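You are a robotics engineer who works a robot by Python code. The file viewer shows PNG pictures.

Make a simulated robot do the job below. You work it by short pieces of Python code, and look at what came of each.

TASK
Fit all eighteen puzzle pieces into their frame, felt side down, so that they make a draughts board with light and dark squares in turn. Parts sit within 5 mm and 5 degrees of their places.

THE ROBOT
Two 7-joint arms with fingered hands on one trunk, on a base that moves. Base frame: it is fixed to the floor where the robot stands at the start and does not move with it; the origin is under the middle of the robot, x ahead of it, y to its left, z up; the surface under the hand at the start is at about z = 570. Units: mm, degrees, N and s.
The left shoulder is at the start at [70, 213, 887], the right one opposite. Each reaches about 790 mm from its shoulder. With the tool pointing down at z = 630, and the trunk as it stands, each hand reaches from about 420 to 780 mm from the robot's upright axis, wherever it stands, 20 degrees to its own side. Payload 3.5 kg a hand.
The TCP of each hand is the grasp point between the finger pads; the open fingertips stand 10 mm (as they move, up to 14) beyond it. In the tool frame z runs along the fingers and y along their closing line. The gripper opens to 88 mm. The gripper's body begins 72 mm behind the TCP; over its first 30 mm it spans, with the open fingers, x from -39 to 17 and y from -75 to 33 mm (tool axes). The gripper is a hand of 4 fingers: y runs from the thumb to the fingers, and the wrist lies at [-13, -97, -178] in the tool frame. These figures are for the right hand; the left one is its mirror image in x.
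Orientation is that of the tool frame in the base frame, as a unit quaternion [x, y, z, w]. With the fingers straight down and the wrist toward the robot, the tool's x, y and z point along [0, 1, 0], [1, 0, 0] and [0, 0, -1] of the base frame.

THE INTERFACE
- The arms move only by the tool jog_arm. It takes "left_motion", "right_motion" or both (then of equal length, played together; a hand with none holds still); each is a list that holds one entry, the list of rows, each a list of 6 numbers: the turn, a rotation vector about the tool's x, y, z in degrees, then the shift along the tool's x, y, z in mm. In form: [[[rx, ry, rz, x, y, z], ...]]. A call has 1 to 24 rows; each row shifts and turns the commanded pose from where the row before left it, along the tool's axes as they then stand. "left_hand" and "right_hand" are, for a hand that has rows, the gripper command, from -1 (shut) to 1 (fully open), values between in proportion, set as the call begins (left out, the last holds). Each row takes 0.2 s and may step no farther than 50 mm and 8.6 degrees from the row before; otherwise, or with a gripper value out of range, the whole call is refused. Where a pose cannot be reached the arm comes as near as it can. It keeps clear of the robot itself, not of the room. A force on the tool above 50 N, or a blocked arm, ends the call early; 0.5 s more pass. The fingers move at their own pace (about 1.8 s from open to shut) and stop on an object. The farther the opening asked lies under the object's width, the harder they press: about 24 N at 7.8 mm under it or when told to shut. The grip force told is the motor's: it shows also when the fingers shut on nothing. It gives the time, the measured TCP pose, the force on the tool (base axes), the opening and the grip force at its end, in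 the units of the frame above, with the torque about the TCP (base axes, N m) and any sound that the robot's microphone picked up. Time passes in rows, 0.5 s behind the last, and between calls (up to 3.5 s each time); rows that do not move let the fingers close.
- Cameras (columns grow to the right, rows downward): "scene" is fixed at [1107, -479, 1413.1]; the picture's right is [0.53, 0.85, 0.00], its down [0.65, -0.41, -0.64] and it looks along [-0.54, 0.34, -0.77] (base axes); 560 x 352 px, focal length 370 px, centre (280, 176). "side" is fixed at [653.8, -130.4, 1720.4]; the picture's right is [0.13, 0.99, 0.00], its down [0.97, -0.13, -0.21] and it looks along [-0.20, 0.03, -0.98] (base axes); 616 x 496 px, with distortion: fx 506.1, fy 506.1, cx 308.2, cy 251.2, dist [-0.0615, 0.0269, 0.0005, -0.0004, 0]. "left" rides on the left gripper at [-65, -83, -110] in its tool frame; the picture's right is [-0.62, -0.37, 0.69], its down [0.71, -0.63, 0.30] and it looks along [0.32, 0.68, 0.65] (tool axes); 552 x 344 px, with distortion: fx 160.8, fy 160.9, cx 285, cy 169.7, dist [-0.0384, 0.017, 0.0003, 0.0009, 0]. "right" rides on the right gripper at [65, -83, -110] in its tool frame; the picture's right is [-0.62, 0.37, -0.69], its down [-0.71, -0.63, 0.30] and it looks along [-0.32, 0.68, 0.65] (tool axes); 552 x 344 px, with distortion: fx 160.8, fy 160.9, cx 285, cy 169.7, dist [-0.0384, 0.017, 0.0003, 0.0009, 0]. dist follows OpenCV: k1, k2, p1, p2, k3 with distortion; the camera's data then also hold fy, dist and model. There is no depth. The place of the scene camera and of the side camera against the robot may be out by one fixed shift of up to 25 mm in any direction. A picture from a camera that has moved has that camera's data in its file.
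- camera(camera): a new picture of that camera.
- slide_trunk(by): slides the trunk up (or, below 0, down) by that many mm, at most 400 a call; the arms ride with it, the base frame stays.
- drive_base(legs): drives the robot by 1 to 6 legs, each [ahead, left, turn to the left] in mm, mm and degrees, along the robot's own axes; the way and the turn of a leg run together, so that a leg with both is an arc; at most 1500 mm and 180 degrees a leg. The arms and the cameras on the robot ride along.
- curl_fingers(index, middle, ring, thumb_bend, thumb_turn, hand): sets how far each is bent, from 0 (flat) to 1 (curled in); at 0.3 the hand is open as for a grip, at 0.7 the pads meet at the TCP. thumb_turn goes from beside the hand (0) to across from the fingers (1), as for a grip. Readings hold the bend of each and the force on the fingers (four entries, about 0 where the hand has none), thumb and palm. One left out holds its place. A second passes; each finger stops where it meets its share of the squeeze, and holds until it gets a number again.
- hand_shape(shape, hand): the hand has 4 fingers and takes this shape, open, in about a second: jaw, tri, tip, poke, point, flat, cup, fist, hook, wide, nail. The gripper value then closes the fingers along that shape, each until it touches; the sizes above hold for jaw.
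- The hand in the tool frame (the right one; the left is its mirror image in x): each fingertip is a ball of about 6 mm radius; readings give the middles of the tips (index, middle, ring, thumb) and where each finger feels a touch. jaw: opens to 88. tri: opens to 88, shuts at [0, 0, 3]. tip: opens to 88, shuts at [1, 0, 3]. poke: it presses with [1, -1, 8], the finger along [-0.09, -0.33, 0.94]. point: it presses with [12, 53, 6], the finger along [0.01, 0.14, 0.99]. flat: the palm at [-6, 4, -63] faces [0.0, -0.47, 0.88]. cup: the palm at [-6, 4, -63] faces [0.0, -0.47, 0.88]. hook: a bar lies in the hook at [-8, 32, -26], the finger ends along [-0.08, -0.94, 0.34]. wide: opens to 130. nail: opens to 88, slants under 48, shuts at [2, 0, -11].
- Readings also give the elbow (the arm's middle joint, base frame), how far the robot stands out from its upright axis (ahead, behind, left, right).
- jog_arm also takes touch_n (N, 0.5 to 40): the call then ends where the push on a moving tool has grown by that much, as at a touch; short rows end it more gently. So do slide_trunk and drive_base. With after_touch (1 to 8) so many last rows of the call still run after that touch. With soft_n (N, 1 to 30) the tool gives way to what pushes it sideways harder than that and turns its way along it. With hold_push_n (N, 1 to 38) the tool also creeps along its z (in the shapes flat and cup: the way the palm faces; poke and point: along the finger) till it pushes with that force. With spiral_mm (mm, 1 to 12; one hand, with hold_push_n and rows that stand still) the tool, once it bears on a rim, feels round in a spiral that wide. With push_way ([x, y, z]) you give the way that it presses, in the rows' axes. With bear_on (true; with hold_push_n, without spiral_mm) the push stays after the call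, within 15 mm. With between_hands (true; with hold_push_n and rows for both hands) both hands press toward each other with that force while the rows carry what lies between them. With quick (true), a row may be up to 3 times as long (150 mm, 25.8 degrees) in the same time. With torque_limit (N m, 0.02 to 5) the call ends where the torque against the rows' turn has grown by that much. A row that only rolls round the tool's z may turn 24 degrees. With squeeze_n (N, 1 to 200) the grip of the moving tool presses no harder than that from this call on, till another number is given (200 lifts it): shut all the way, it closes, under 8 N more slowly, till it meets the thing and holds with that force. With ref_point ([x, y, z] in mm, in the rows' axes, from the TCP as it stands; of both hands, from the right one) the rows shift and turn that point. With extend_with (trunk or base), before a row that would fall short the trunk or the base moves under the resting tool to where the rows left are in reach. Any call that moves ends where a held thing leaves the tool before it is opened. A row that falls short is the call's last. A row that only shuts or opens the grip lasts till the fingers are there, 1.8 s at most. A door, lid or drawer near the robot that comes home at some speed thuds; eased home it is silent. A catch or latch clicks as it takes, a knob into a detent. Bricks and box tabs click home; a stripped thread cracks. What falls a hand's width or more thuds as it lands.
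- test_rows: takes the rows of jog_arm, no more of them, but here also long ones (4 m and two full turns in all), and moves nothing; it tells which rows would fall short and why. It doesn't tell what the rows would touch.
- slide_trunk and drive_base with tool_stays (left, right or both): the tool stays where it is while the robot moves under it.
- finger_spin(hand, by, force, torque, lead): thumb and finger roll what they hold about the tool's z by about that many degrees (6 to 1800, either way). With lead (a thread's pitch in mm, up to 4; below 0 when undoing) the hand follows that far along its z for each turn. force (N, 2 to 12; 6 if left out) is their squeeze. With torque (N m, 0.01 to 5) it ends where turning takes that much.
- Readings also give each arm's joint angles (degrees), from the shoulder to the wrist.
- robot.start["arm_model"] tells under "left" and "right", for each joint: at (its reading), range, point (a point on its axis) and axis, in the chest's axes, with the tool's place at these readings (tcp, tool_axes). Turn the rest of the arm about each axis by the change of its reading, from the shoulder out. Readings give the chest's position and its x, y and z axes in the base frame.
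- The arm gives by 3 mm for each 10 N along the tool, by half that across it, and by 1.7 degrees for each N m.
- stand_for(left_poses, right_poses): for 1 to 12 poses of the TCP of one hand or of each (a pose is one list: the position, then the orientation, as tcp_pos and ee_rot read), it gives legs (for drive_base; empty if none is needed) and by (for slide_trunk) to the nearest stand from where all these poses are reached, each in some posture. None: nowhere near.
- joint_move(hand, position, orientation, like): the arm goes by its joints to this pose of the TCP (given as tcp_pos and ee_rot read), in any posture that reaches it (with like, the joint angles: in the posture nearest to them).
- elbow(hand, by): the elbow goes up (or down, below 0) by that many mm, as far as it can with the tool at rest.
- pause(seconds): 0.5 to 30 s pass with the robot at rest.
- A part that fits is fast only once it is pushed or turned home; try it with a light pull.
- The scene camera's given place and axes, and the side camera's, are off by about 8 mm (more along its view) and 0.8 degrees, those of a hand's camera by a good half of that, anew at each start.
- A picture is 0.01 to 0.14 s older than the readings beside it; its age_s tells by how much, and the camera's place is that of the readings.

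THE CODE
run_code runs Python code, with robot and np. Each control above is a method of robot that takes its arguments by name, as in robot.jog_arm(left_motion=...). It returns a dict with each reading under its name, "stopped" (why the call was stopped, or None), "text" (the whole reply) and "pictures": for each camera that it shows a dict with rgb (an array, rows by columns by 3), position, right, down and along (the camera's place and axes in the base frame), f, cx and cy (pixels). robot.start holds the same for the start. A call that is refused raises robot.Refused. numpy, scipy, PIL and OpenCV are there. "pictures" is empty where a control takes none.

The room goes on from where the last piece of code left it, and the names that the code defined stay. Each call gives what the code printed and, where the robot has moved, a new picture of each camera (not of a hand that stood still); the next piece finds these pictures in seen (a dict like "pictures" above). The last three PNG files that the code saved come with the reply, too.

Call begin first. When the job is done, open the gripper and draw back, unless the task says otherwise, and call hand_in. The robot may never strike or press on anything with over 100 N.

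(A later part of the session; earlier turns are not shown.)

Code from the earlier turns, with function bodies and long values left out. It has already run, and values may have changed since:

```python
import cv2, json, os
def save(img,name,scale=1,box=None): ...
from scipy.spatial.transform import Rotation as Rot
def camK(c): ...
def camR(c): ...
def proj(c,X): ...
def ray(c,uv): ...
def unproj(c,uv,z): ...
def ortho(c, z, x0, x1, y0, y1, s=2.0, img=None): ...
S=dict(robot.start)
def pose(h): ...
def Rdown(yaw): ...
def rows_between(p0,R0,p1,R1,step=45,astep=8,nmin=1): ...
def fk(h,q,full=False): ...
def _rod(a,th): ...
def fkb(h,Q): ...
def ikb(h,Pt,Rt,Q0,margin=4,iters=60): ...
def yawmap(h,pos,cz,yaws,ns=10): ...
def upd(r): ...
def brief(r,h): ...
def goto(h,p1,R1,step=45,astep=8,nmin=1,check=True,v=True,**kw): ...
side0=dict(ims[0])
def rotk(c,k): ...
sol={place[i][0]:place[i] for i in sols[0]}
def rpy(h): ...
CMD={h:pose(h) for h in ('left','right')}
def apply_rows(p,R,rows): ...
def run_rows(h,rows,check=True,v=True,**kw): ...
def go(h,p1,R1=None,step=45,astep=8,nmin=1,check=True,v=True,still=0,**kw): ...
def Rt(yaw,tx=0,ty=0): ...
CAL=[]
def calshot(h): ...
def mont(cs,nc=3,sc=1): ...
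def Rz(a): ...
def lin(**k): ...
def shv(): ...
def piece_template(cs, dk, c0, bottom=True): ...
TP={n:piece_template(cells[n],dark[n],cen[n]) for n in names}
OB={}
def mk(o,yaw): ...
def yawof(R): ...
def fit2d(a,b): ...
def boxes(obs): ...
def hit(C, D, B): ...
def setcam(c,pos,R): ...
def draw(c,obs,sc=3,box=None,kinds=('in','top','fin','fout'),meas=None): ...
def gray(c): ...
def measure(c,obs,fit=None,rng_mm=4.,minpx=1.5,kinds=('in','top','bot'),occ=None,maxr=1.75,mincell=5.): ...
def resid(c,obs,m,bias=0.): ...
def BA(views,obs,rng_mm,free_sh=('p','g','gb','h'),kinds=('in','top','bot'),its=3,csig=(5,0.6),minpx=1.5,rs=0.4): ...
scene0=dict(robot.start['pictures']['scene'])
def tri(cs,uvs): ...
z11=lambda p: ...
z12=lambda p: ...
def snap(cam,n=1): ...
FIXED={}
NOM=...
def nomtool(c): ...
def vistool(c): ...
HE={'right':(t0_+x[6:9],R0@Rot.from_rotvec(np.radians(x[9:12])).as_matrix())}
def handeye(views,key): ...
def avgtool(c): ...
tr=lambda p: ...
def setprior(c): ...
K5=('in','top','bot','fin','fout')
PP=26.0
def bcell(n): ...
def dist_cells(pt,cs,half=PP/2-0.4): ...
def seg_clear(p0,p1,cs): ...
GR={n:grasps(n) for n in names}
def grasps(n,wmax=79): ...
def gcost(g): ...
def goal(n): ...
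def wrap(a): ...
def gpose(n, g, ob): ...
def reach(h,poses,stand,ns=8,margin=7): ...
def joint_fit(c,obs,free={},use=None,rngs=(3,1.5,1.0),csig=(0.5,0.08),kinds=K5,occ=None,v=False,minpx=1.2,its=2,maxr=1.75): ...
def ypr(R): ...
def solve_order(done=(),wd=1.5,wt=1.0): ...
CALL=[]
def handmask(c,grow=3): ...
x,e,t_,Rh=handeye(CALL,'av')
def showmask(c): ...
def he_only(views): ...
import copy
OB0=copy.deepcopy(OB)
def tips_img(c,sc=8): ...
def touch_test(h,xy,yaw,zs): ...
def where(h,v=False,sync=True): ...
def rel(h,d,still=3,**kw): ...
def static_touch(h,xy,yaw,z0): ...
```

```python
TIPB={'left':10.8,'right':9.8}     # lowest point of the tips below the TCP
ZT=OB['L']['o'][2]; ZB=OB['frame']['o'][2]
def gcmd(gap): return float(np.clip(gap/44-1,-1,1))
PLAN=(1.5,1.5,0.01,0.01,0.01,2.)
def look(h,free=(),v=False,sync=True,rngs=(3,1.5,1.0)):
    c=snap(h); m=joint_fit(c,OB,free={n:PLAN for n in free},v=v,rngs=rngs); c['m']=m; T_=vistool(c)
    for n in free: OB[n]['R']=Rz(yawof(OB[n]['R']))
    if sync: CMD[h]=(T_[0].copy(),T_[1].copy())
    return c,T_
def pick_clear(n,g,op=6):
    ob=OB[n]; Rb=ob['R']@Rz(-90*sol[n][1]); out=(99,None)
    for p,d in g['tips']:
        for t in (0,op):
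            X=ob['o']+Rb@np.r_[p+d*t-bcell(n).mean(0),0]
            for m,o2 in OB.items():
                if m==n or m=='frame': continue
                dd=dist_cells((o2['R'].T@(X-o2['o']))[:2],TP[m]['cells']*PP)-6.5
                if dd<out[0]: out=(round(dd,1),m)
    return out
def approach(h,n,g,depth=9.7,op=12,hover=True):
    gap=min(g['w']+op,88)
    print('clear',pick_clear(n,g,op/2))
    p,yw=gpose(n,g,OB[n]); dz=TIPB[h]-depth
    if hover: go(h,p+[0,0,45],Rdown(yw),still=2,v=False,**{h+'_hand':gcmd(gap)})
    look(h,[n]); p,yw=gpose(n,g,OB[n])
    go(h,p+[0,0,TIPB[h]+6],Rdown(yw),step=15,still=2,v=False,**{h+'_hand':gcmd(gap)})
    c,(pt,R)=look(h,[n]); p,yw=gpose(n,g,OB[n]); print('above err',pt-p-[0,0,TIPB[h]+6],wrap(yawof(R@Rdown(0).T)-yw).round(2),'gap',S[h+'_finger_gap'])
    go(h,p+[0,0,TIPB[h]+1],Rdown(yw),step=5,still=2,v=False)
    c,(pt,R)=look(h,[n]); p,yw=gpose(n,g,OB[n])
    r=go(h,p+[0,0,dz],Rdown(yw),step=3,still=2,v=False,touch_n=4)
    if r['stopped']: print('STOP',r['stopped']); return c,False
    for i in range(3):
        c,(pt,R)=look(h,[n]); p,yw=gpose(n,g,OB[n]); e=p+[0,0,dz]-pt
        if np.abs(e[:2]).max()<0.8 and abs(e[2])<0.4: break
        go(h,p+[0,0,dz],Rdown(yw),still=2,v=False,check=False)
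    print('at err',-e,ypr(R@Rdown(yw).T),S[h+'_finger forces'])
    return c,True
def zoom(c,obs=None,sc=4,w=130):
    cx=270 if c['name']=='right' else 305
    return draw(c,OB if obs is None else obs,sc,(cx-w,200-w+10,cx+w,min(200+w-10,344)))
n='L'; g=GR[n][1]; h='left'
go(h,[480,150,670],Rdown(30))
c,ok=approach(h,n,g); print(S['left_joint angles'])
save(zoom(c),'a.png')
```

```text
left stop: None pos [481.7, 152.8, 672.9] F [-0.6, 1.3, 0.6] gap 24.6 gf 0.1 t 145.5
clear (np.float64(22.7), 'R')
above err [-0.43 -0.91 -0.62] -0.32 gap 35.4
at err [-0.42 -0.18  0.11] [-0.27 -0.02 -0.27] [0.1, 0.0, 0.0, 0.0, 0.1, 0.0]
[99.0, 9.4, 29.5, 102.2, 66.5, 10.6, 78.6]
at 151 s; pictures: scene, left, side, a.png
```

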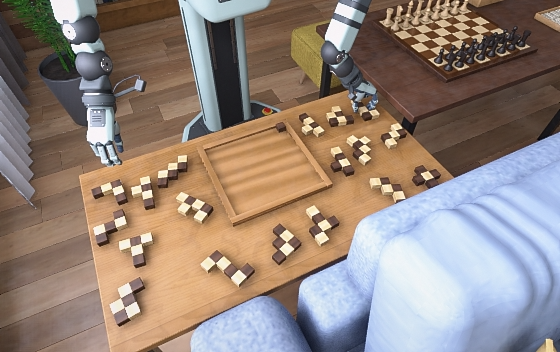

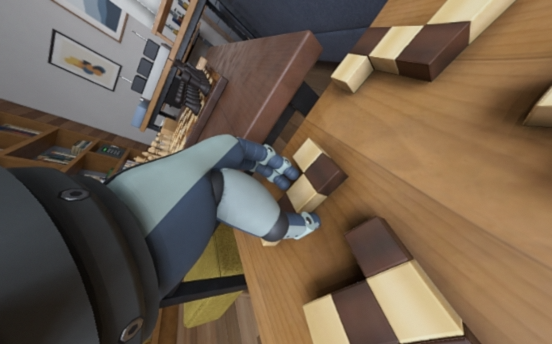

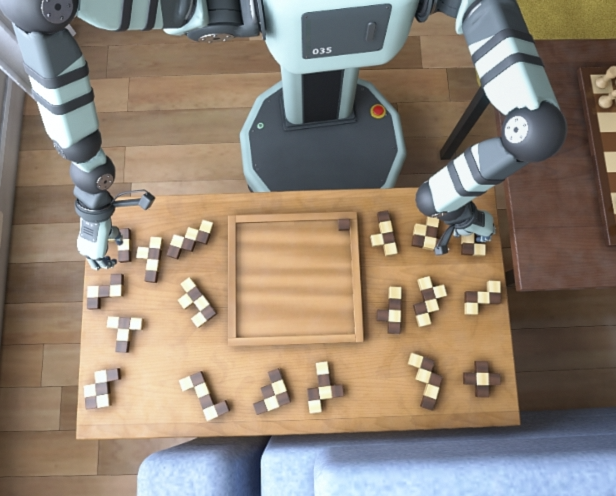

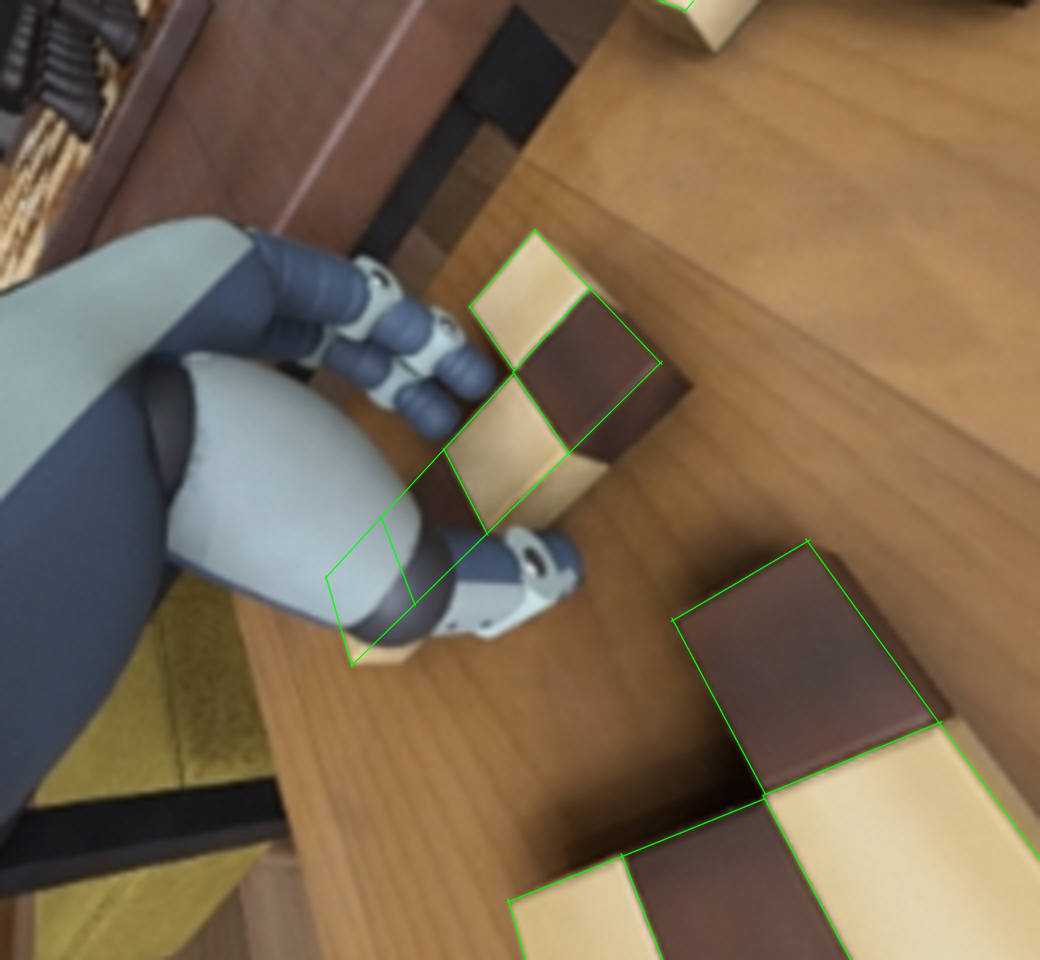

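```python
def hold(h,nrows=3,**kw):
    return upd(robot.jog_arm(**{h+'_motion':[[[0.]*6]*nrows]},**kw))
def fing(h): 
    print('  gap',S[h+'_finger_gap'],'gf',S[h+'_grasp_force'],'ff',S[h+'_finger forces'],'tips',np.array(S[h+'_fingertips'])[[0,1,3]].tolist(),'F',S[h+'_ft_force'])
r=hold(h,8,left_hand=-1,squeeze_n=8); fing(h)
r=hold(h,3); fing(h)
c,(pt,R)=look(h,[n],v=True); print(pt,OB[n]['o']-OB0[n]['o'],yawof(OB[n]['R'])-yawof(OB0[n]['R']))
HELD={}
HELD[h]=(n,R.T@(OB[n]['o']-pt),R.T@OB[n]['R']); print(HELD[h][1])
def lookheld(h,sig=(0.7,0.7,0.7,1,1,1),v=False,free=(),rngs=(3,1.5,1.0),keep=True,sync=True):
    n,t,Rr=HELD[h]; c=snap(h); p,R=vistool(c); OB[n]=dict(o=p+R@t,R=R@Rr)
    fr={k:PLAN for k in free}
    joint_fit(c,OB,use=[k for k in OB if k!=n],free=fr,rngs=rngs)
    for k in free: OB[k]['R']=Rz(yawof(OB[k]['R']))
    p,R=vistool(c); OB[n]=dict(o=p+R@t,R=R@Rr); pr=c['prior']; c['prior']=(c['position'].copy(),camR(c))
    m=joint_fit(c,OB,use=[n],free={n:sig},csig=(0.001,0.0001),rngs=rngs,v=v); c['m']=m; c['prior']=pr
    t2,R2=R.T@(OB[n]['o']-p),R.T@OB[n]['R']
    c['dh']=np.r_[R@(t2-t),np.degrees(Rot.from_matrix(OB[n]['R']@(R@Rr).T).as_rotvec())]
    if keep: HELD[h]=(n,t2,R2)
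    if sync: CMD[h]=(p.copy(),R.copy())
    return c,(p,R)
r=rel(h,[0,0,12],step=3); fing(h); print(r['stopped'])
c,(pt,R)=lookheld(h,v=True,keep=False); print(c['dh'])
c,(pt,R)=lookheld(h,sig=(3,3,3,5,5,5),v=True,keep=False); print(c['dh'])
save(zoom(c,sc=5),'a.png')
```

```text
gap 22.3 gf 8.0 ff [3.4, 3.6, 0.0, 0.0, 6.9, 0.1] tips [[-6.9, 18.2, 3.2], [7.0, 18.0, 2.5], [-0.9, -15.4, 2.2]] F [0.7, 0.0, -0.2]
  gap 22.3 gf 8.0 ff [3.4, 3.6, 0.0, 0.0, 6.9, 0.0] tips [[-6.9, 18.2, 3.2], [7.0, 18.0, 2.5], [-0.9, -15.4, 2.2]] F [-0.1, 0.1, 0.2]
 fit n 65 med 0.16 cam sd [0.2  0.15 0.13 0.07 0.06 0.04] d [ 0.77 -0.75  0.12]
    L 19 0.1 [0.15 0.32 0.01 0.01 0.01 0.5 ]
[423.91 268.2  588.45] [ 0.17  0.99 -0.  ] -0.04012663514732928
[0.03 6.4  1.17]
  gap 22.3 gf 8.1 ff [3.2, 3.8, 0.1, 0.0, 6.9, 0.0] tips [[-6.7, 17.7, 4.8], [7.0, 18.0, 2.5], [-0.9, -15.4, 2.2]] F [0.0, -0.4, -0.5]
None
 fit n 18 med 0.09 cam sd [0. 0. 0. 0. 0. 0.] d [-0.  0.  0.]
    L 18 0.09 [0.16 0.5  0.44 0.61 0.62 0.48]
[ 0.04 -0.26 -0.11 -0.63  1.05 -0.21]
 fit n 17 med 0.05 cam sd [0. 0. 0. 0. 0. 0.] d [-0.  0. -0.]
    L 17 0.05 [0.23 1.1  0.92 0.88 0.97 0.6 ]
[ 0.12 -0.37  0.16 -0.96  1.46 -0.01]
at 156 s; pictures: scene, left, side, a.png
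```

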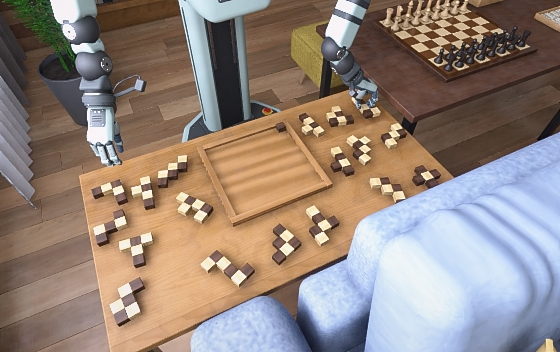

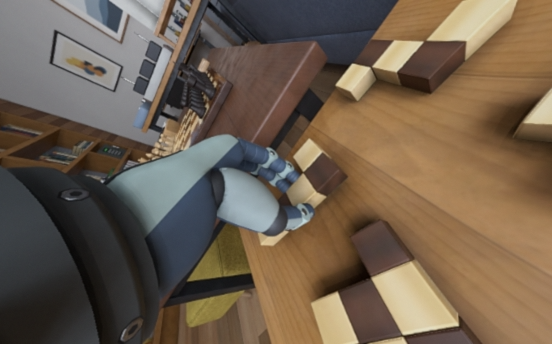

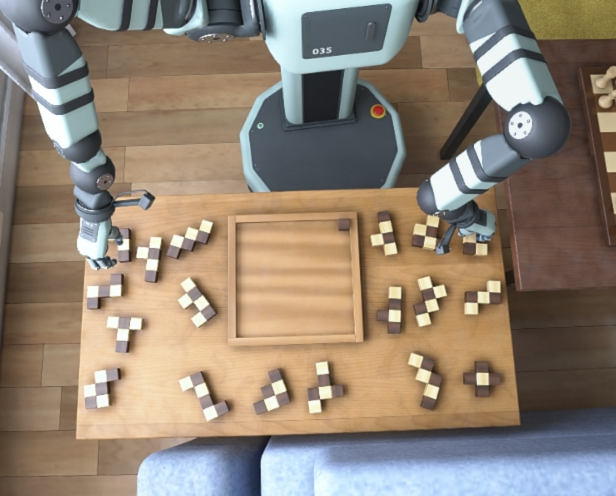

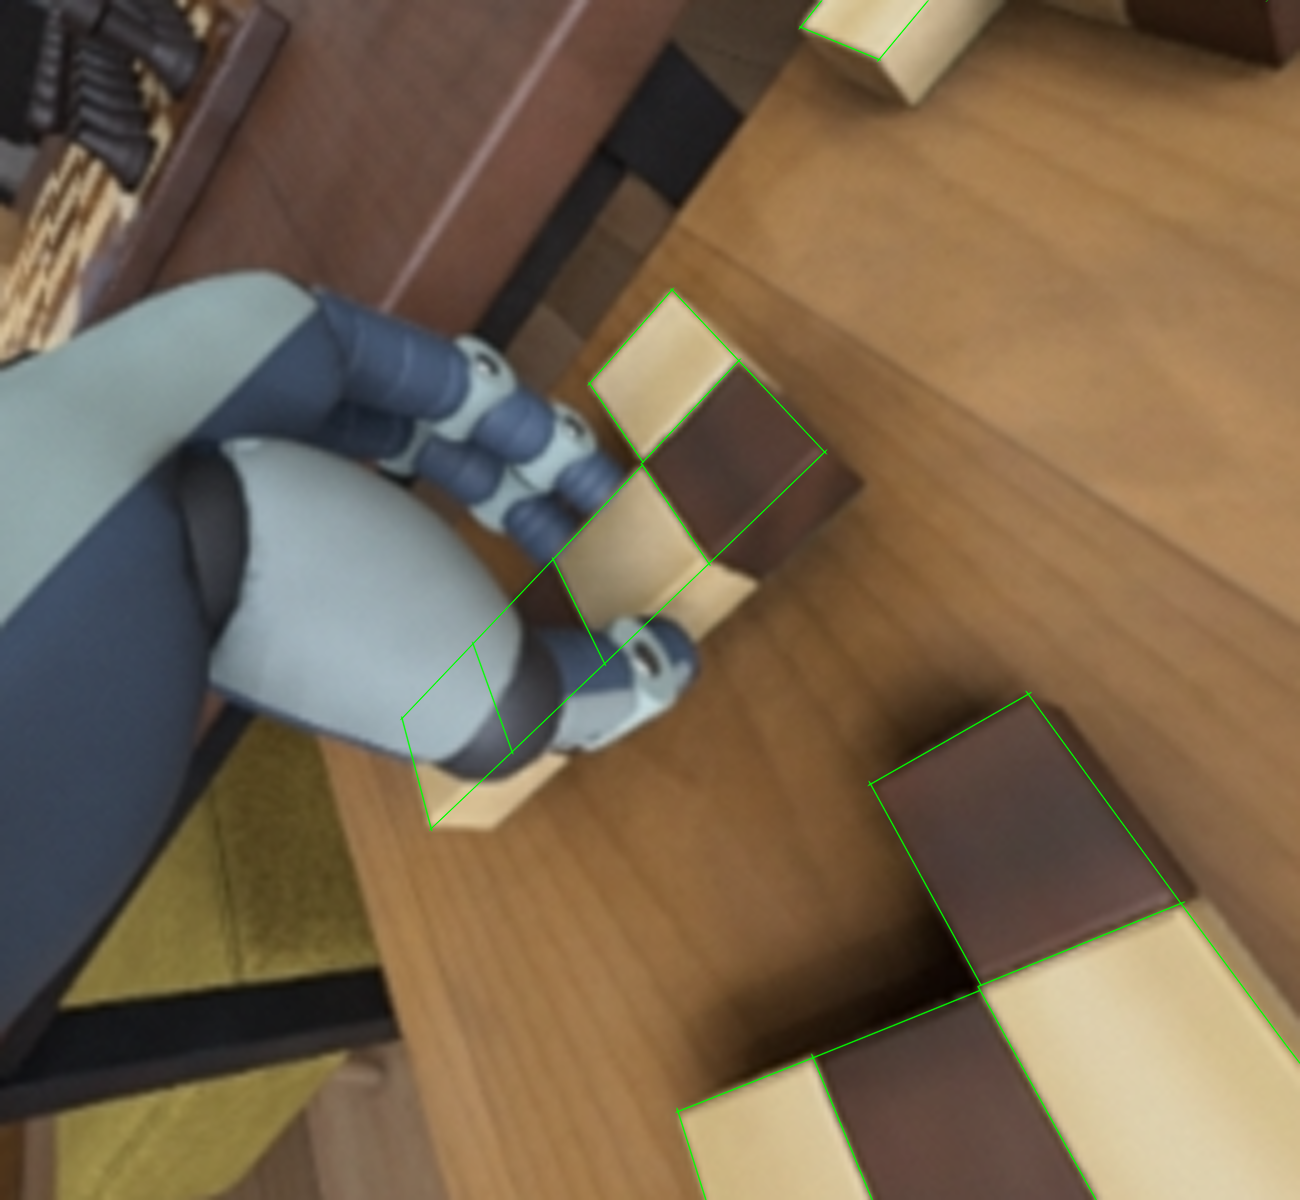

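```python
scene0['prior']=(scene0['position'].copy(),camR(scene0))
m=joint_fit(scene0,OB0,rngs=(10,8,6,4),csig=(15,1),kinds=('in',),minpx=2.5)
m=joint_fit(scene0,OB0,rngs=(3,2,1),csig=(15,1),v=True)
FIXED['scene']=(scene0['position'].copy(),camR(scene0))
_polymask=handmask
def robotcol(c):
    a=cv2.GaussianBlur(c['rgb'].astype(np.float32),(0,0),0.7); R_,G_,B_=a[...,0],a[...,1],a[...,2]
    m=((R_<G_*1.03+1)&(R_<B_*1.06+2)).astype(np.uint8)
    return cv2.morphologyEx(m,cv2.MORPH_OPEN,np.ones((2,2),np.uint8))
def handmask(c,grow=2):
    m=robotcol(c); k=lambda g:cv2.getStructuringElement(cv2.MORPH_ELLIPSE,(2*g+1,2*g+1))
    if c['name'] in('left','right'):
        pm=_polymask(c,0); m=(m&_polymask(c,8))|cv2.erode(pm,k(9))
    m=cv2.morphologyEx(m,cv2.MORPH_CLOSE,k(2))
    return cv2.dilate(m,k(grow))
def showmask(c,sc=4,w=110,ctr=None,obs=None):
    H,W=c['rgb'].shape[:2]
    if ctr is None: ctr=(290,200)
    x0=int(np.clip(ctr[0]-w,0,W-2*w)); y0=int(np.clip(ctr[1]-w,0,H-2*w)); box=(x0,y0,x0+2*w,y0+2*w)
    im=draw(c,obs or OB,sc,box,meas=c.get('m')); gray(c)
    cs,_=cv2.findContours(cv2.resize(c['_m'][box[1]:box[3],box[0]:box[2]],None,fx=sc,fy=sc,interpolation=cv2.INTER_NEAREST),cv2.RETR_LIST,cv2.CHAIN_APPROX_NONE); cv2.drawContours(im,cs,-1,(0,0,255),1); return im
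def multifit(views,free,rngs=(2,1.2,1.0),minpx=1.0,its=2,v=False,kinds=('in','top','bot')):
    fn=list(free); NP=6*len(fn); pri={n:(OB[n]['o'].copy(),OB[n]['R'].copy()) for n in fn}
    for rg in rngs:
        ms=[measure(c,OB,fn,rg,minpx,kinds) for c in views]; rs=max(0.22,rg/5)
        for it in range(its):
            e=np.concatenate([np.r_[OB[n]['o']-pri[n][0],np.degrees(Rot.from_matrix(OB[n]['R']@pri[n][1].T).as_rotvec())] for n in fn]); wv=1/np.concatenate([free[n] for n in fn]).astype(float)**2
            Hh=np.diag(wv); gg=wv*e
            for c,m in zip(views,ms):
                if m is None: continue
                r,G_,X,O,Ro=resid(c,OB,m); J=np.zeros((len(r),NP)); m['r']=r
                for j,n in enumerate(fn):
                    k=m['on']==n; J[k,6*j:6*j+6]=np.c_[G_[k],np.cross(X[k]-O[k],G_[k])*np.pi/180]
                w2=m['w']**2/(1+(r*m['w']/rs)**2)/0.17**2
                Hh=Hh+J.T@(J*w2[:,None]); gg=gg+J.T@(r*w2)
            d=-np.linalg.solve(Hh,gg)
            for j,n in enumerate(fn):
                dd=d[6*j:6*j+6]; OB[n]['o']=OB[n]['o']+dd[:3]; OB[n]['R']=Rot.from_rotvec(np.radians(dd[3:])).as_matrix()@OB[n]['R']
    for c,m in zip(views,ms): c['m']=m
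    sd=np.sqrt(np.diag(np.linalg.inv(Hh)))
    if v: print('  multi',[(c['name'],len(m['r']),float(np.median(np.abs(m['r'])).round(2))) for c,m in zip(views,ms) if m is not None],'sd',sd)
    return sd
def lookheld(h,sig=(0.7,0.7,0.7,1,1,1),v=False,rngs=(2,1.2,1.0),keep=True,sync=True,extra=('side','scene')):
    n,t,Rr=HELD[h]; c=snap(h); p,R=vistool(c); OB[n]=dict(o=p+R@t,R=R@Rr)
    c['ms']=joint_fit(c,OB,use=[k for k in OB if k!=n])
    p,R=vistool(c); OB[n]=dict(o=p+R@t,R=R@Rr)
    vs=[c]+[snap(k) for k in extra]
    c['sd']=multifit(vs,{n:sig},rngs=rngs,v=v); c['views']=vs
    t2,R2=R.T@(OB[n]['o']-p),R.T@OB[n]['R']
    c['dh']=np.r_[R@(t2-t),np.degrees(Rot.from_matrix(OB[n]['R']@(R@Rr).T).as_rotvec())]
    if keep: HELD[h]=(n,t2,R2)
    if sync: CMD[h]=(p.copy(),R.copy())
    return c,(p,R)
def showviews(c,n,name='a.png'):
    ims=[]
    for k in c['views']:
        ctr=proj(k,OB[n]['o'])[0]
        ims.append(showmask(k,4,80,ctr) if k['name'] in CMD else showmask(k,8,40,ctr))
    save(np.hstack(ims),name)
def toolfor(h,o,R):
    n,t,Rr=HELD[h]; Rt_=R@Rr.T; return o-Rt_@t,Rt_
rel(h,[0,0,50],step=15)
go(h,[470,150,660],Rdown(0),step=30,astep=6)
gl=goal(n); pt,Rt_=toolfor(h,gl['o']+gl['R']@Rz(-90*sol[n][1])@[-4,-4,30],gl['R'])
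go(h,pt+[0,0,30],Rt_,step=30,astep=6); go(h,pt,Rt_,still=3); fing(h); print(S['left_joint angles'])
c,_=lookheld(h,v=True,keep=False,sig=(2,2,2,3,3,3)); print(c['dh'],c['ms']['sd']); showviews(c,n)
```

```text
fit n 889 med 0.11 cam sd [0.36 0.39 0.35 0.02 0.03 0.01] d [-12.61  15.58 -25.75]
left stop: None pos [471.2, 149.9, 659.4] F [0.3, -0.3, 0.4] gap 21.6 gf 8.2 t 160.8
left stop: None pos [546.1, -31.2, 659.6] F [-0.6, 0.4, -0.9] gap 20.8 gf 7.9 t 164.6
left stop: None pos [545.6, -31.6, 630.7] F [0.4, 0.7, -0.1] gap 21.9 gf 7.8 t 166.1
  gap 21.9 gf 7.8 ff [3.4, 3.4, 0.0, 0.0, 6.9, 0.1] tips [[-6.9, 16.7, 2.9], [7.1, 17.3, 2.7], [-0.8, -16.0, 2.6]] F [0.4, 0.7, -0.1]
[93.8, -3.8, 22.8, 53.7, -18.4, -38.7, -78.4]
  multi [('left', 21, 0.16), ('side', 17, 0.23), ('scene', 13, 0.14)] sd [0.1  0.18 0.18 1.04 0.24 0.24]
[-0.19  0.37  0.55  2.38 -0.37  0.97] [0.16 0.1  0.13 0.03 0.03 0.03]
at 166 s; pictures: scene, left, side, a.png
```

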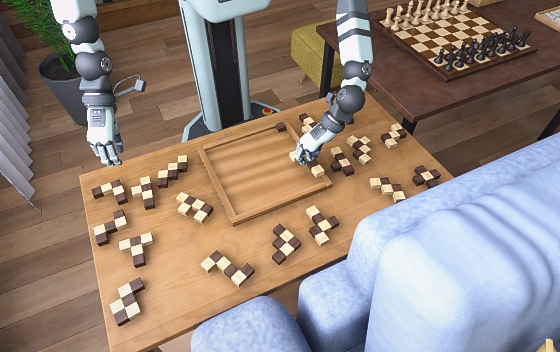

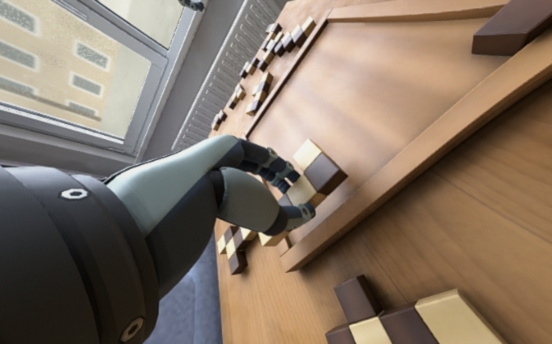

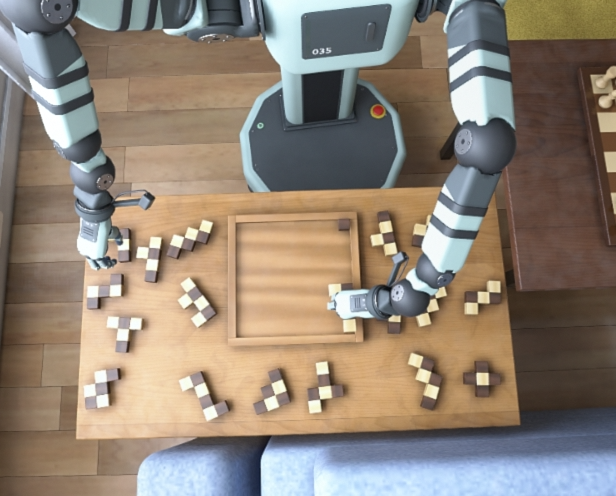

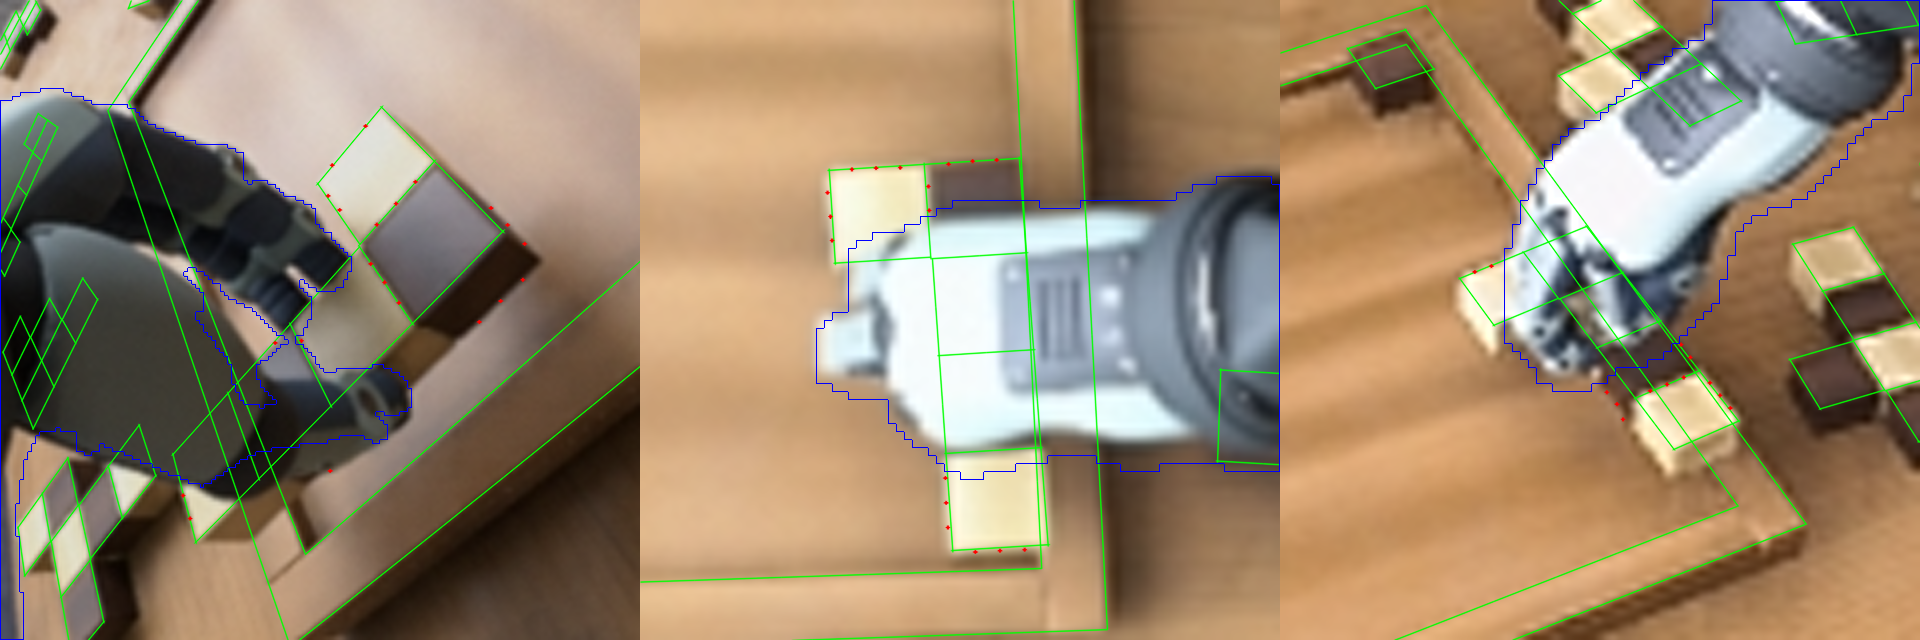

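```python
EB={}
for cam,vs in (('right',CAL),('left',CALL),('side',[side0]),('scene',[scene0])):
    R_=[];K_=[];P_=[];S_=[]
    for c in vs:
        m=measure(c,OB0,None,1.2,1.2,('in','top','bot'))
        R_+=list(-resid(c,OB0,m)[0]);K_+=list(m['kind']);P_+=list(m['pol']);S_+=list(m['sc'])
    R_,K_,P_,S_=map(np.array,(R_,K_,P_,S_))
    for kind,pol in (('in',1),('top',1),('top',-1),('bot',1)):
        k=(K_==kind)&(P_==pol); EB[cam,kind,pol]=np.median(R_[k]); kk=k&(S_>0.8)
        print(cam,kind,pol,k.sum(),'bias px %.2f mad %.2f'%(np.median(R_[k]),np.median(np.abs(R_[k]-np.median(R_[k])))),'near: %.2f'%np.median(R_[kk]) if kk.sum()>10 else '')
_measure=measure
def measure(c,*a,**k):
    m=_measure(c,*a,**k)
    if m is not None:
        b=np.array([EB.get((c['name'],kd,int(p)),0.) for kd,p in zip(m['kind'],m['pol'])]); m['uv']=m['uv']-b[:,None]*m['nn']
    return m
c,_=lookheld(h,v=True,keep=False,sig=(2,2,2,3,3,3)); print(c['dh'])
c,_=lookheld(h,v=True,keep=False,sig=(2,2,2,3,3,3),extra=()); print(c['dh'])
```

```text
right in 1 1916 bias px -0.00 mad 0.12 near: 0.13
right top 1 684 bias px -0.01 mad 0.15 near: 0.15
right top -1 1324 bias px 0.03 mad 0.12 near: -0.10
right bot 1 1285 bias px -0.00 mad 0.10 near: 0.00
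left in 1 1019 bias px -0.01 mad 0.11 near: 0.13
left top 1 342 bias px -0.08 mad 0.11 near: -0.12
left top -1 719 bias px 0.04 mad 0.08 near: 0.02
left bot 1 501 bias px -0.07 mad 0.12 near: -0.08
side in 1 252 bias px -0.01 mad 0.07 
side top 1 104 bias px 0.17 mad 0.23 
side top -1 237 bias px 0.04 mad 0.07 
side bot 1 81 bias px 0.09 mad 0.09 
scene in 1 252 bias px -0.13 mad 0.07 
scene top 1 155 bias px -0.04 mad 0.10 
scene top -1 168 bias px 0.06 mad 0.07 
scene bot 1 130 bias px -0.11 mad 0.07 
  multi [('left', 20, 0.18), ('side', 17, 0.23), ('scene', 13, 0.11)] sd [0.1  0.18 0.18 1.04 0.25 0.24]
[-0.09  0.32  0.41  2.18 -0.31  0.97]
  multi [('left', 21, 0.15)] sd [0.16 0.43 0.4  1.29 0.31 0.48]
[-0.29  0.86  0.85  2.09 -0.2   1.22]
at 166 s; pictures: none, as the robot has not moved
```

```python
def bpose(n,dx=0,dy=0,dz=0,dyaw=0):
    gl=goal(n); return gl['o']+OB['frame']['R']@[dx,dy,dz],Rz(dyaw)@gl['R']
def berr(n):
    gl=goal(n); Rf=OB['frame']['R']
    return np.r_[Rf.T@(OB[n]['o']-gl['o']),Rf.T@np.degrees(Rot.from_matrix(OB[n]['R']@gl['R'].T).as_rotvec())]
def Fb(h): return OB['frame']['R'].T@np.array(S[h+'_ft_force'])
def step_to(h,dx,dy,dz,dyaw=0,level=1.0,still=3,gain=1.0,step=3,**kw):
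    n=HELD[h][0]; e=berr(n); Rf=OB['frame']['R']
    d=(np.array([dx,dy,dz])-e[:3])*gain; w=np.array([-e[3]*level,-e[4]*level,(dyaw-e[5])*gain])
    dR=Rot.from_rotvec(np.radians(Rf@w)).as_matrix(); p,R=CMD[h]; o=OB[n]['o']
    return go(h,o+Rf@d+dR@(p-o),dR@R,step=step,astep=2,still=still,v=False,check=False,**kw)
SIG=(0.35,0.35,0.35,0.6,0.6,0.5)
def rep(h,tag=''):
    c,_=lookheld(h,sig=SIG); n=HELD[h][0]
    print(tag,'e',berr(n),'dh',c['dh'],'F',Fb(h).round(1),np.array(S[h+'_finger forces'])[[0,1,4]]); return c
c,_=lookheld(h,sig=(2,2,2,2,2,2))
for dz in (14,8,5,3,2):
    step_to(h,-2.5,-2.5,dz); c=rep(h)
showviews(c,n)
```

```text
e [-2.42 -3.14 12.67  0.33  0.05 -0.3 ] dh [-0.05 -0.22 -0.1   0.02 -0.02 -0.02] F [-0.8 -0.2 -1.3] [3.3 3.4 6.9]
 e [-1.32 -2.32  8.63  0.33  0.14 -1.48] dh [ 0.32  0.14 -0.05  0.33 -0.3  -1.67] F [-0.3  0.2 -0.4] [3.  3.4 6.6]
 e [-2.82 -2.01  4.78  0.21  0.05  0.33] dh [-0.19 -0.25 -0.02 -0.03  0.16  0.31] F [ 0.   0.  -0.6] [3.3 3.1 6.4]
 e [-2.51 -3.14  2.81 -0.51 -0.02 -0.02] dh [ 0.05 -0.15 -0.28 -0.02  0.21  0.06] F [-0.4 -0.3  0. ] [3.3 3.1 6.5]
 e [-2.68 -3.03  2.61 -0.   -0.22 -0.08] dh [-0.08  0.12  0.15  0.   -0.13  0.06] F [ 0.3  0.1 -0.3] [3.3 3.1 6.5]
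at 172 s; pictures: scene, left, side, a.png
```

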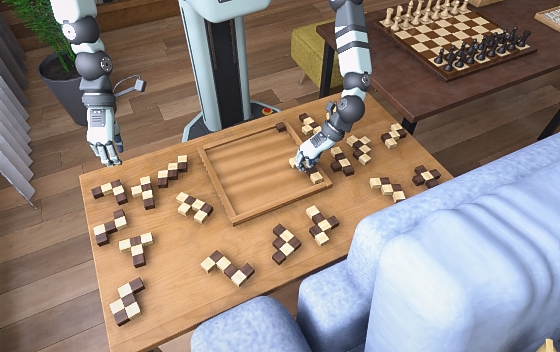

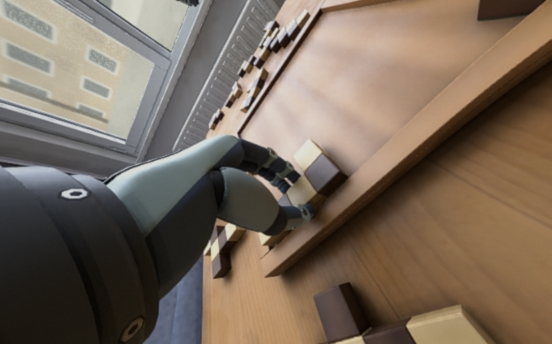

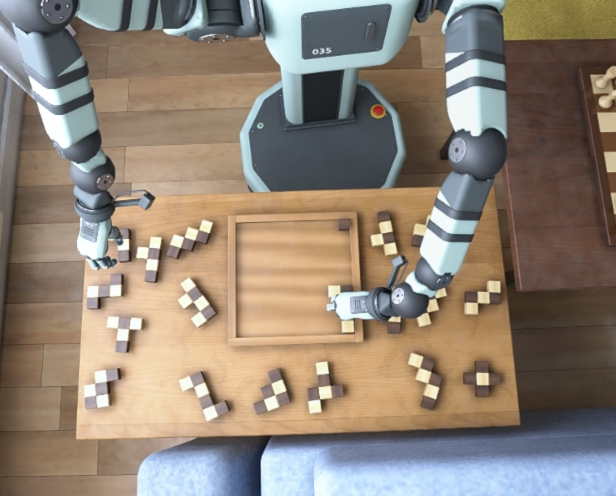

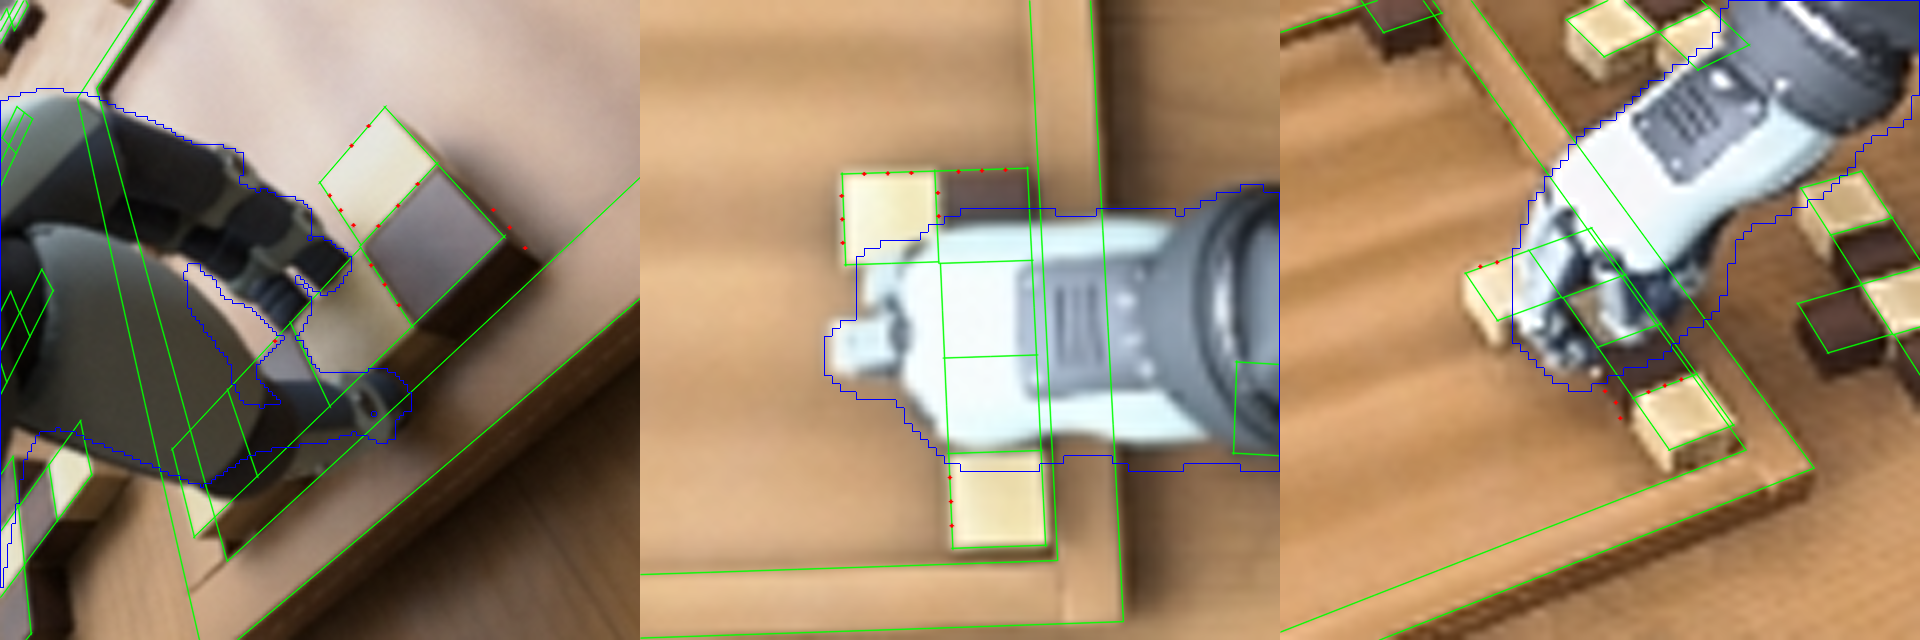

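```python
def relb(h,d,still=4,**kw): return rel(h,OB['frame']['R']@np.array(d,float),still=still,**kw)
for i in range(7):
    relb(h,[0,0.9,0]); c=rep(h,'y')
    if Fb(h)[1]<-2.5: break
for i in range(7):
    relb(h,[0.9,0,0]); c=rep(h,'x')
    if Fb(h)[0]<-2.5: break
showviews(c,n)
```

```text
y e [-2.51 -1.96  2.29  0.03 -0.28  0.02] dh [ 0.04 -0.06 -0.02  0.03 -0.05  0.02] F [ 0.2  0.4 -0.7] [3.3 3.2 6.4]
y e [-2.53 -0.81  2.13  0.08 -0.22 -0.05] dh [-0.13  0.07  0.07  0.07  0.05 -0.05] F [ 1.   1.1 -0.2] [3.2 3.1 6.4]
y e [-2.43 -0.99  2.38 -0.05  0.81 -0.14] dh [ 0.12 -0.15  0.25 -0.03  1.04 -0.09] F [-0.9  0.4 -0.2] [4.1 2.9 7.1]
y e [-2.71  0.19  2.24 -0.12  1.21 -0.34] dh [ 0.1  -0.03 -0.15 -0.03  0.43 -0.17] F [ 0.6 -0.8 -0.1] [4.1 2.9 7. ]
y e [-2.89  0.63  3.11 -0.25  1.62 -0.36] dh [-0.05 -0.27 -0.09 -0.07  0.4   0.  ] F [ 0.1 -2.5 -0.9] [4.4 3.5 6.3]
y e [-2.67  0.7   3.13 -0.3   1.88 -0.36] dh [-0.1  -0.33 -0.02  0.02  0.29  0.01] F [-0.3 -3.1  0. ] [4.8 3.7 5.8]
x e [-1.98  0.6   3.05 -0.23  2.03 -0.46] dh [-0.25 -0.08  0.06  0.08  0.03 -0.07] F [-0.9 -1.9  0.5] [4.7 3.8 5.9]
x e [-1.49  0.53  2.45 -0.02  1.95 -0.48] dh [-0.11  0.01  0.05  0.19 -0.08 -0.01] F [-1.  -3.4 -0.3] [4.  4.3 5.6]
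x e [-1.07  0.67  2.65 -0.06  2.05 -0.46] dh [ 0.07 -0.21 -0.14  0.    0.14  0.06] F [-1.1 -3.2 -0.1] [4.5 4.7 5.4]
x e [-0.86  0.55  2.57  0.02  1.98 -0.38] dh [-0.02 -0.05 -0.11  0.05 -0.09  0.05] F [-0.3 -3.2 -0.2] [4.  4.4 5.5]
x e [ 0.77  0.47  1.81  0.18  1.88 -0.39] dh [-0.1   0.12  0.12  0.15 -0.13 -0.04] F [-0.9 -2.7  0.6] [4.  4.2 6.2]
x e [ 1.16  0.55  1.89  0.27  1.87 -0.47] dh [-0.47  0.    0.08  0.11 -0.09  0.02] F [-2.1 -3.2 -0.4] [4.2 4.4 6. ]
x e [ 1.12  0.6   1.94  0.4   1.85 -0.51] dh [-0.22  0.01 -0.03  0.12 -0.04 -0.09] F [-2.8 -1.8  1.6] [4.1 4.6 6.5]
at 187 s; pictures: scene, left, side, a.png
```

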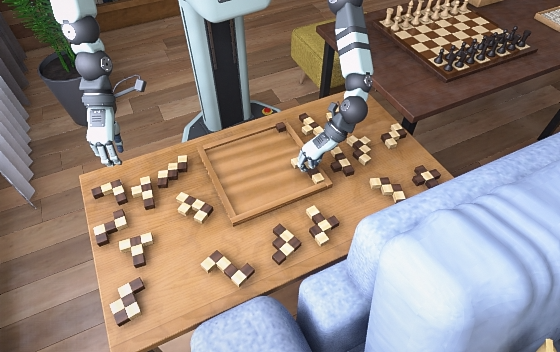

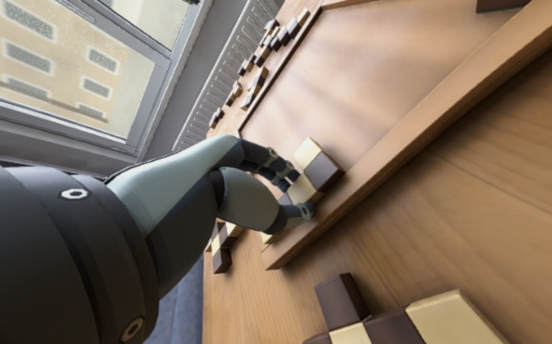

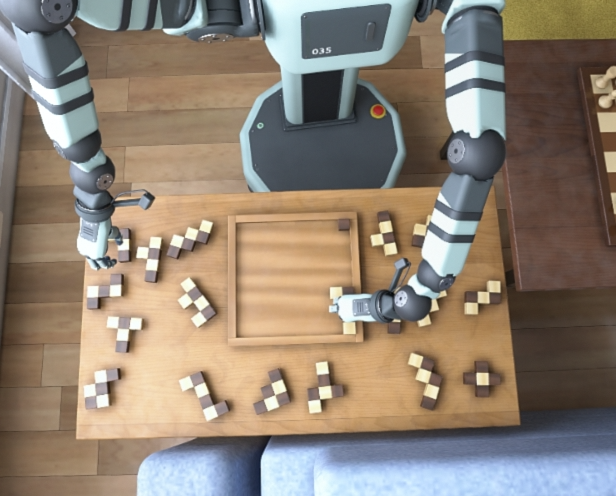

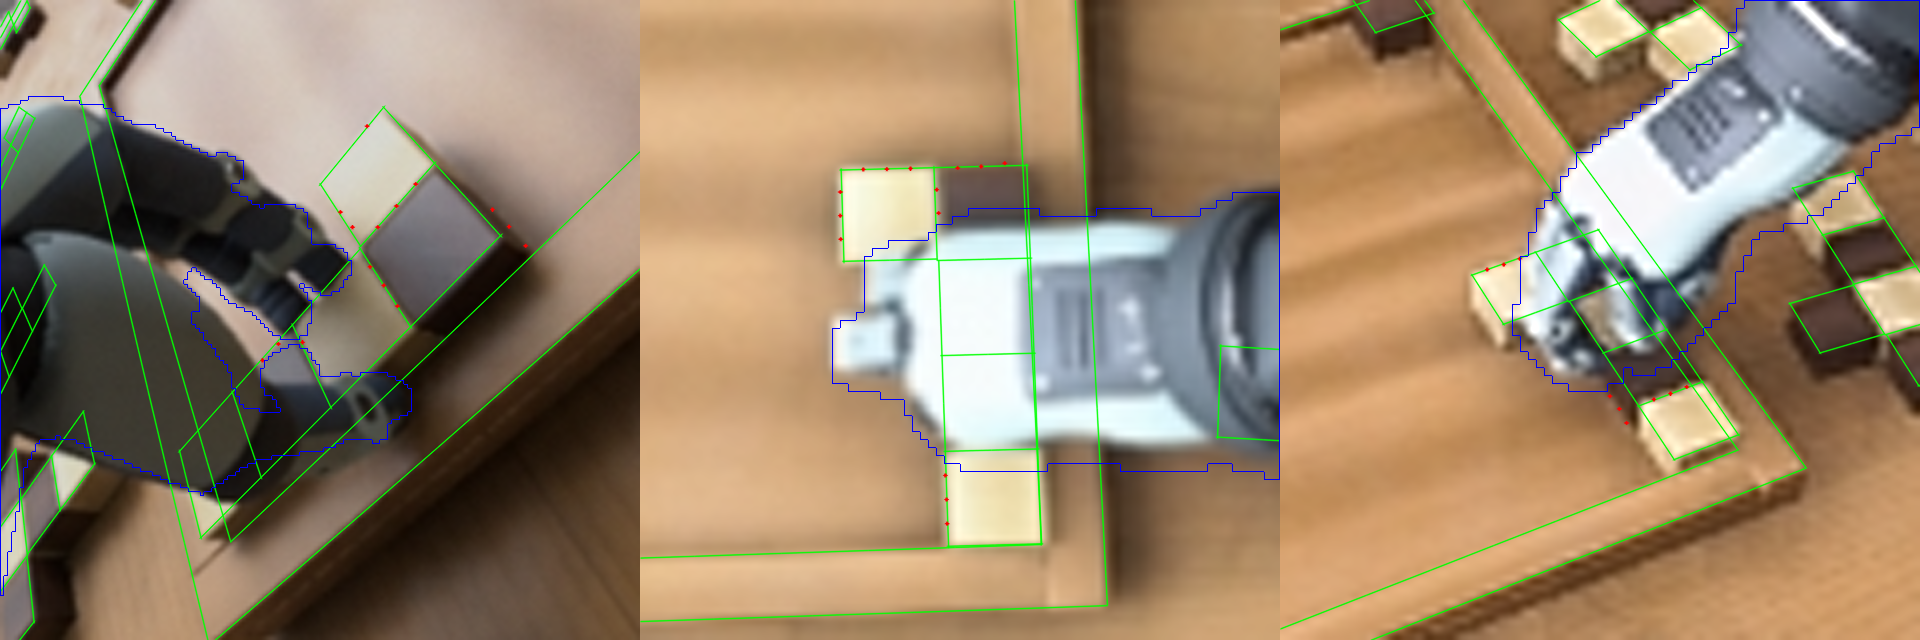

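```python
relb(h,[-0.7,-0.7,-1.5]); c=rep(h)
relb(h,[0,0,-0.8]); c=rep(h)
def release(h,op=7,rows=5):
    n=HELD[h][0]; gap=S[h+'_finger_gap']+2.5+op
    r=hold(h,rows,**{h+'_hand':gcmd(gap)}); fing(h); del HELD[h]; return r
def survey(h,free,v=True,flat=True,extra=('side','scene'),rngs=(3,1.5,1.0),sig=None):
    c=snap(h); joint_fit(c,OB,use=[k for k in OB if k not in free]); CMD[h]=vistool(c)
    vs=[c]+[snap(k) for k in extra]
    sd=multifit(vs,{k:(sig or ((1.5,1.5,0.01,0.01,0.01,2) if flat else (1.5,1.5,3,3,3,2))) for k in free},rngs=rngs); c['views']=vs
    if v:
        for j,k in enumerate(free): print('  ',k,berr(k),'sd',sd[6*j:6*j+6])
    return c
release(h)
c=survey(h,[n],flat=False)
rel(h,[0,0,15],step=3,still=1); rel(h,[0,0,25],step=15); c=survey(h,[n],flat=False)
go(h,CMD[h][0]+[60,60,0],still=3);  c=survey(h,[n],flat=False); showviews(c,n)
```

```text
e [ 1.13  0.53  1.84  0.63  1.8  -0.52] dh [-0.09  0.05 -0.03  0.16 -0.04 -0.03] F [-3.3 -2.8  3.6] [4.  4.2 8.4]
 e [ 1.08  0.45  1.75  0.86  1.75 -0.53] dh [ 0.02  0.16  0.03  0.14  0.01 -0.08] F [-2.5 -1.7  5.2] [ 3.8  3.7 10.7]
  gap 29.6 gf 0.2 ff [0.1, 0.0, 0.0, 0.1, 0.4, 0.0] tips [[-8.3, 22.0, 2.9], [6.7, 21.2, 3.5], [0.2, -21.7, 3.3]] F [-0.3, 1.3, 0.1]
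   L [ 0.9   0.55  0.36  2.41  1.37 -0.6 ] sd [0.12 0.18 0.2  1.   0.37 0.25]
   L [ 0.82  0.48  0.16  2.55  1.85 -0.39] sd [0.11 0.17 0.2  0.86 0.43 0.24]
Traceback (most recent call last):
  File "code34", line 17, in <module>
    go(h,CMD[h][0]+[60,60,0],still=3);  c=survey(h,[n],flat=False); showviews(c,n)
    ~~^^^^^^^^^^^^^^^^^^^^^^^^^^^^^^^
  File "code12", line 26, in go
    return run_rows(h,rows,check,v,**kw)
  File "code12", line 15, in run_rows
    raise RuntimeError(t['text'][:400])
RuntimeError: left hand would fall short: row 2 (row 2: the arm is stretched; short by 10.0 mm and 0.0 degrees; the last pose is in reach with the trunk moved by -50.0 mm; with extend_with the robot looks for a place from which the rows are in reach)
left fingertips at the last pose, as now bent (base frame): [[603.0, 12.0, 637.0], [617.0, 11.0, 637.0], [634.0, 38.0, 685.0], [614.0, 54.0, 636.0]]
at 194 s; pictures: scene, left, side
```

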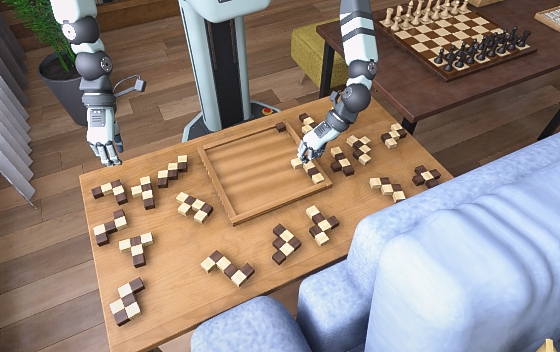

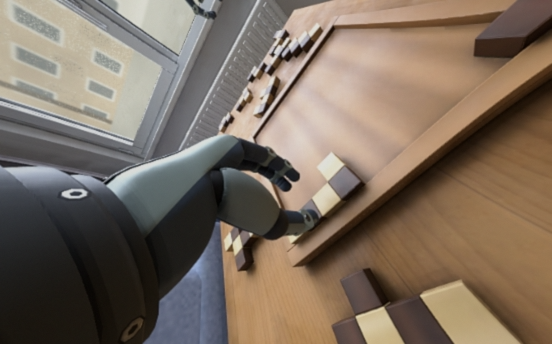

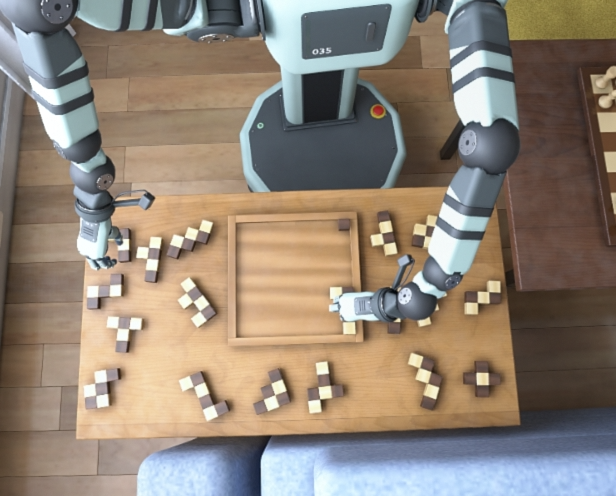

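```python
VS=[]
for p_,yw in (([530,60,650],-90),([560,60,650],-50),([560,0,650],-10)):
    go(h,p_,Rdown(yw),still=3,v=False); c=survey(h,[n],flat=False); VS.append(c)
sd=multifit(VS+c['views'][1:],{n:(3,3,3,5,5,5)},v=True); print(berr(n))
showviews(VS[0],n); showviews(c,n,'b.png')
```

```text
L [ 0.98  0.41  0.47  1.62  0.95 -0.45] sd [0.12 0.16 0.24 1.39 0.49 0.27]
   L [ 1.08  0.55  0.54  1.72  0.58 -0.41] sd [0.09 0.14 0.13 0.77 0.27 0.23]
   L [ 0.91  0.5   0.18  0.33 -0.03 -0.39] sd [0.07 0.13 0.15 0.84 0.31 0.21]
  multi [('left', 8, 0.11), ('left', 27, 0.28), ('left', 19, 0.13), ('side', 27, 0.14), ('scene', 19, 0.09)] sd [0.07 0.11 0.11 0.67 0.23 0.2 ]
[ 0.93  0.51  0.37  1.12  0.52 -0.22]
at 199 s; pictures: scene, left, side, a.png, b.png
```

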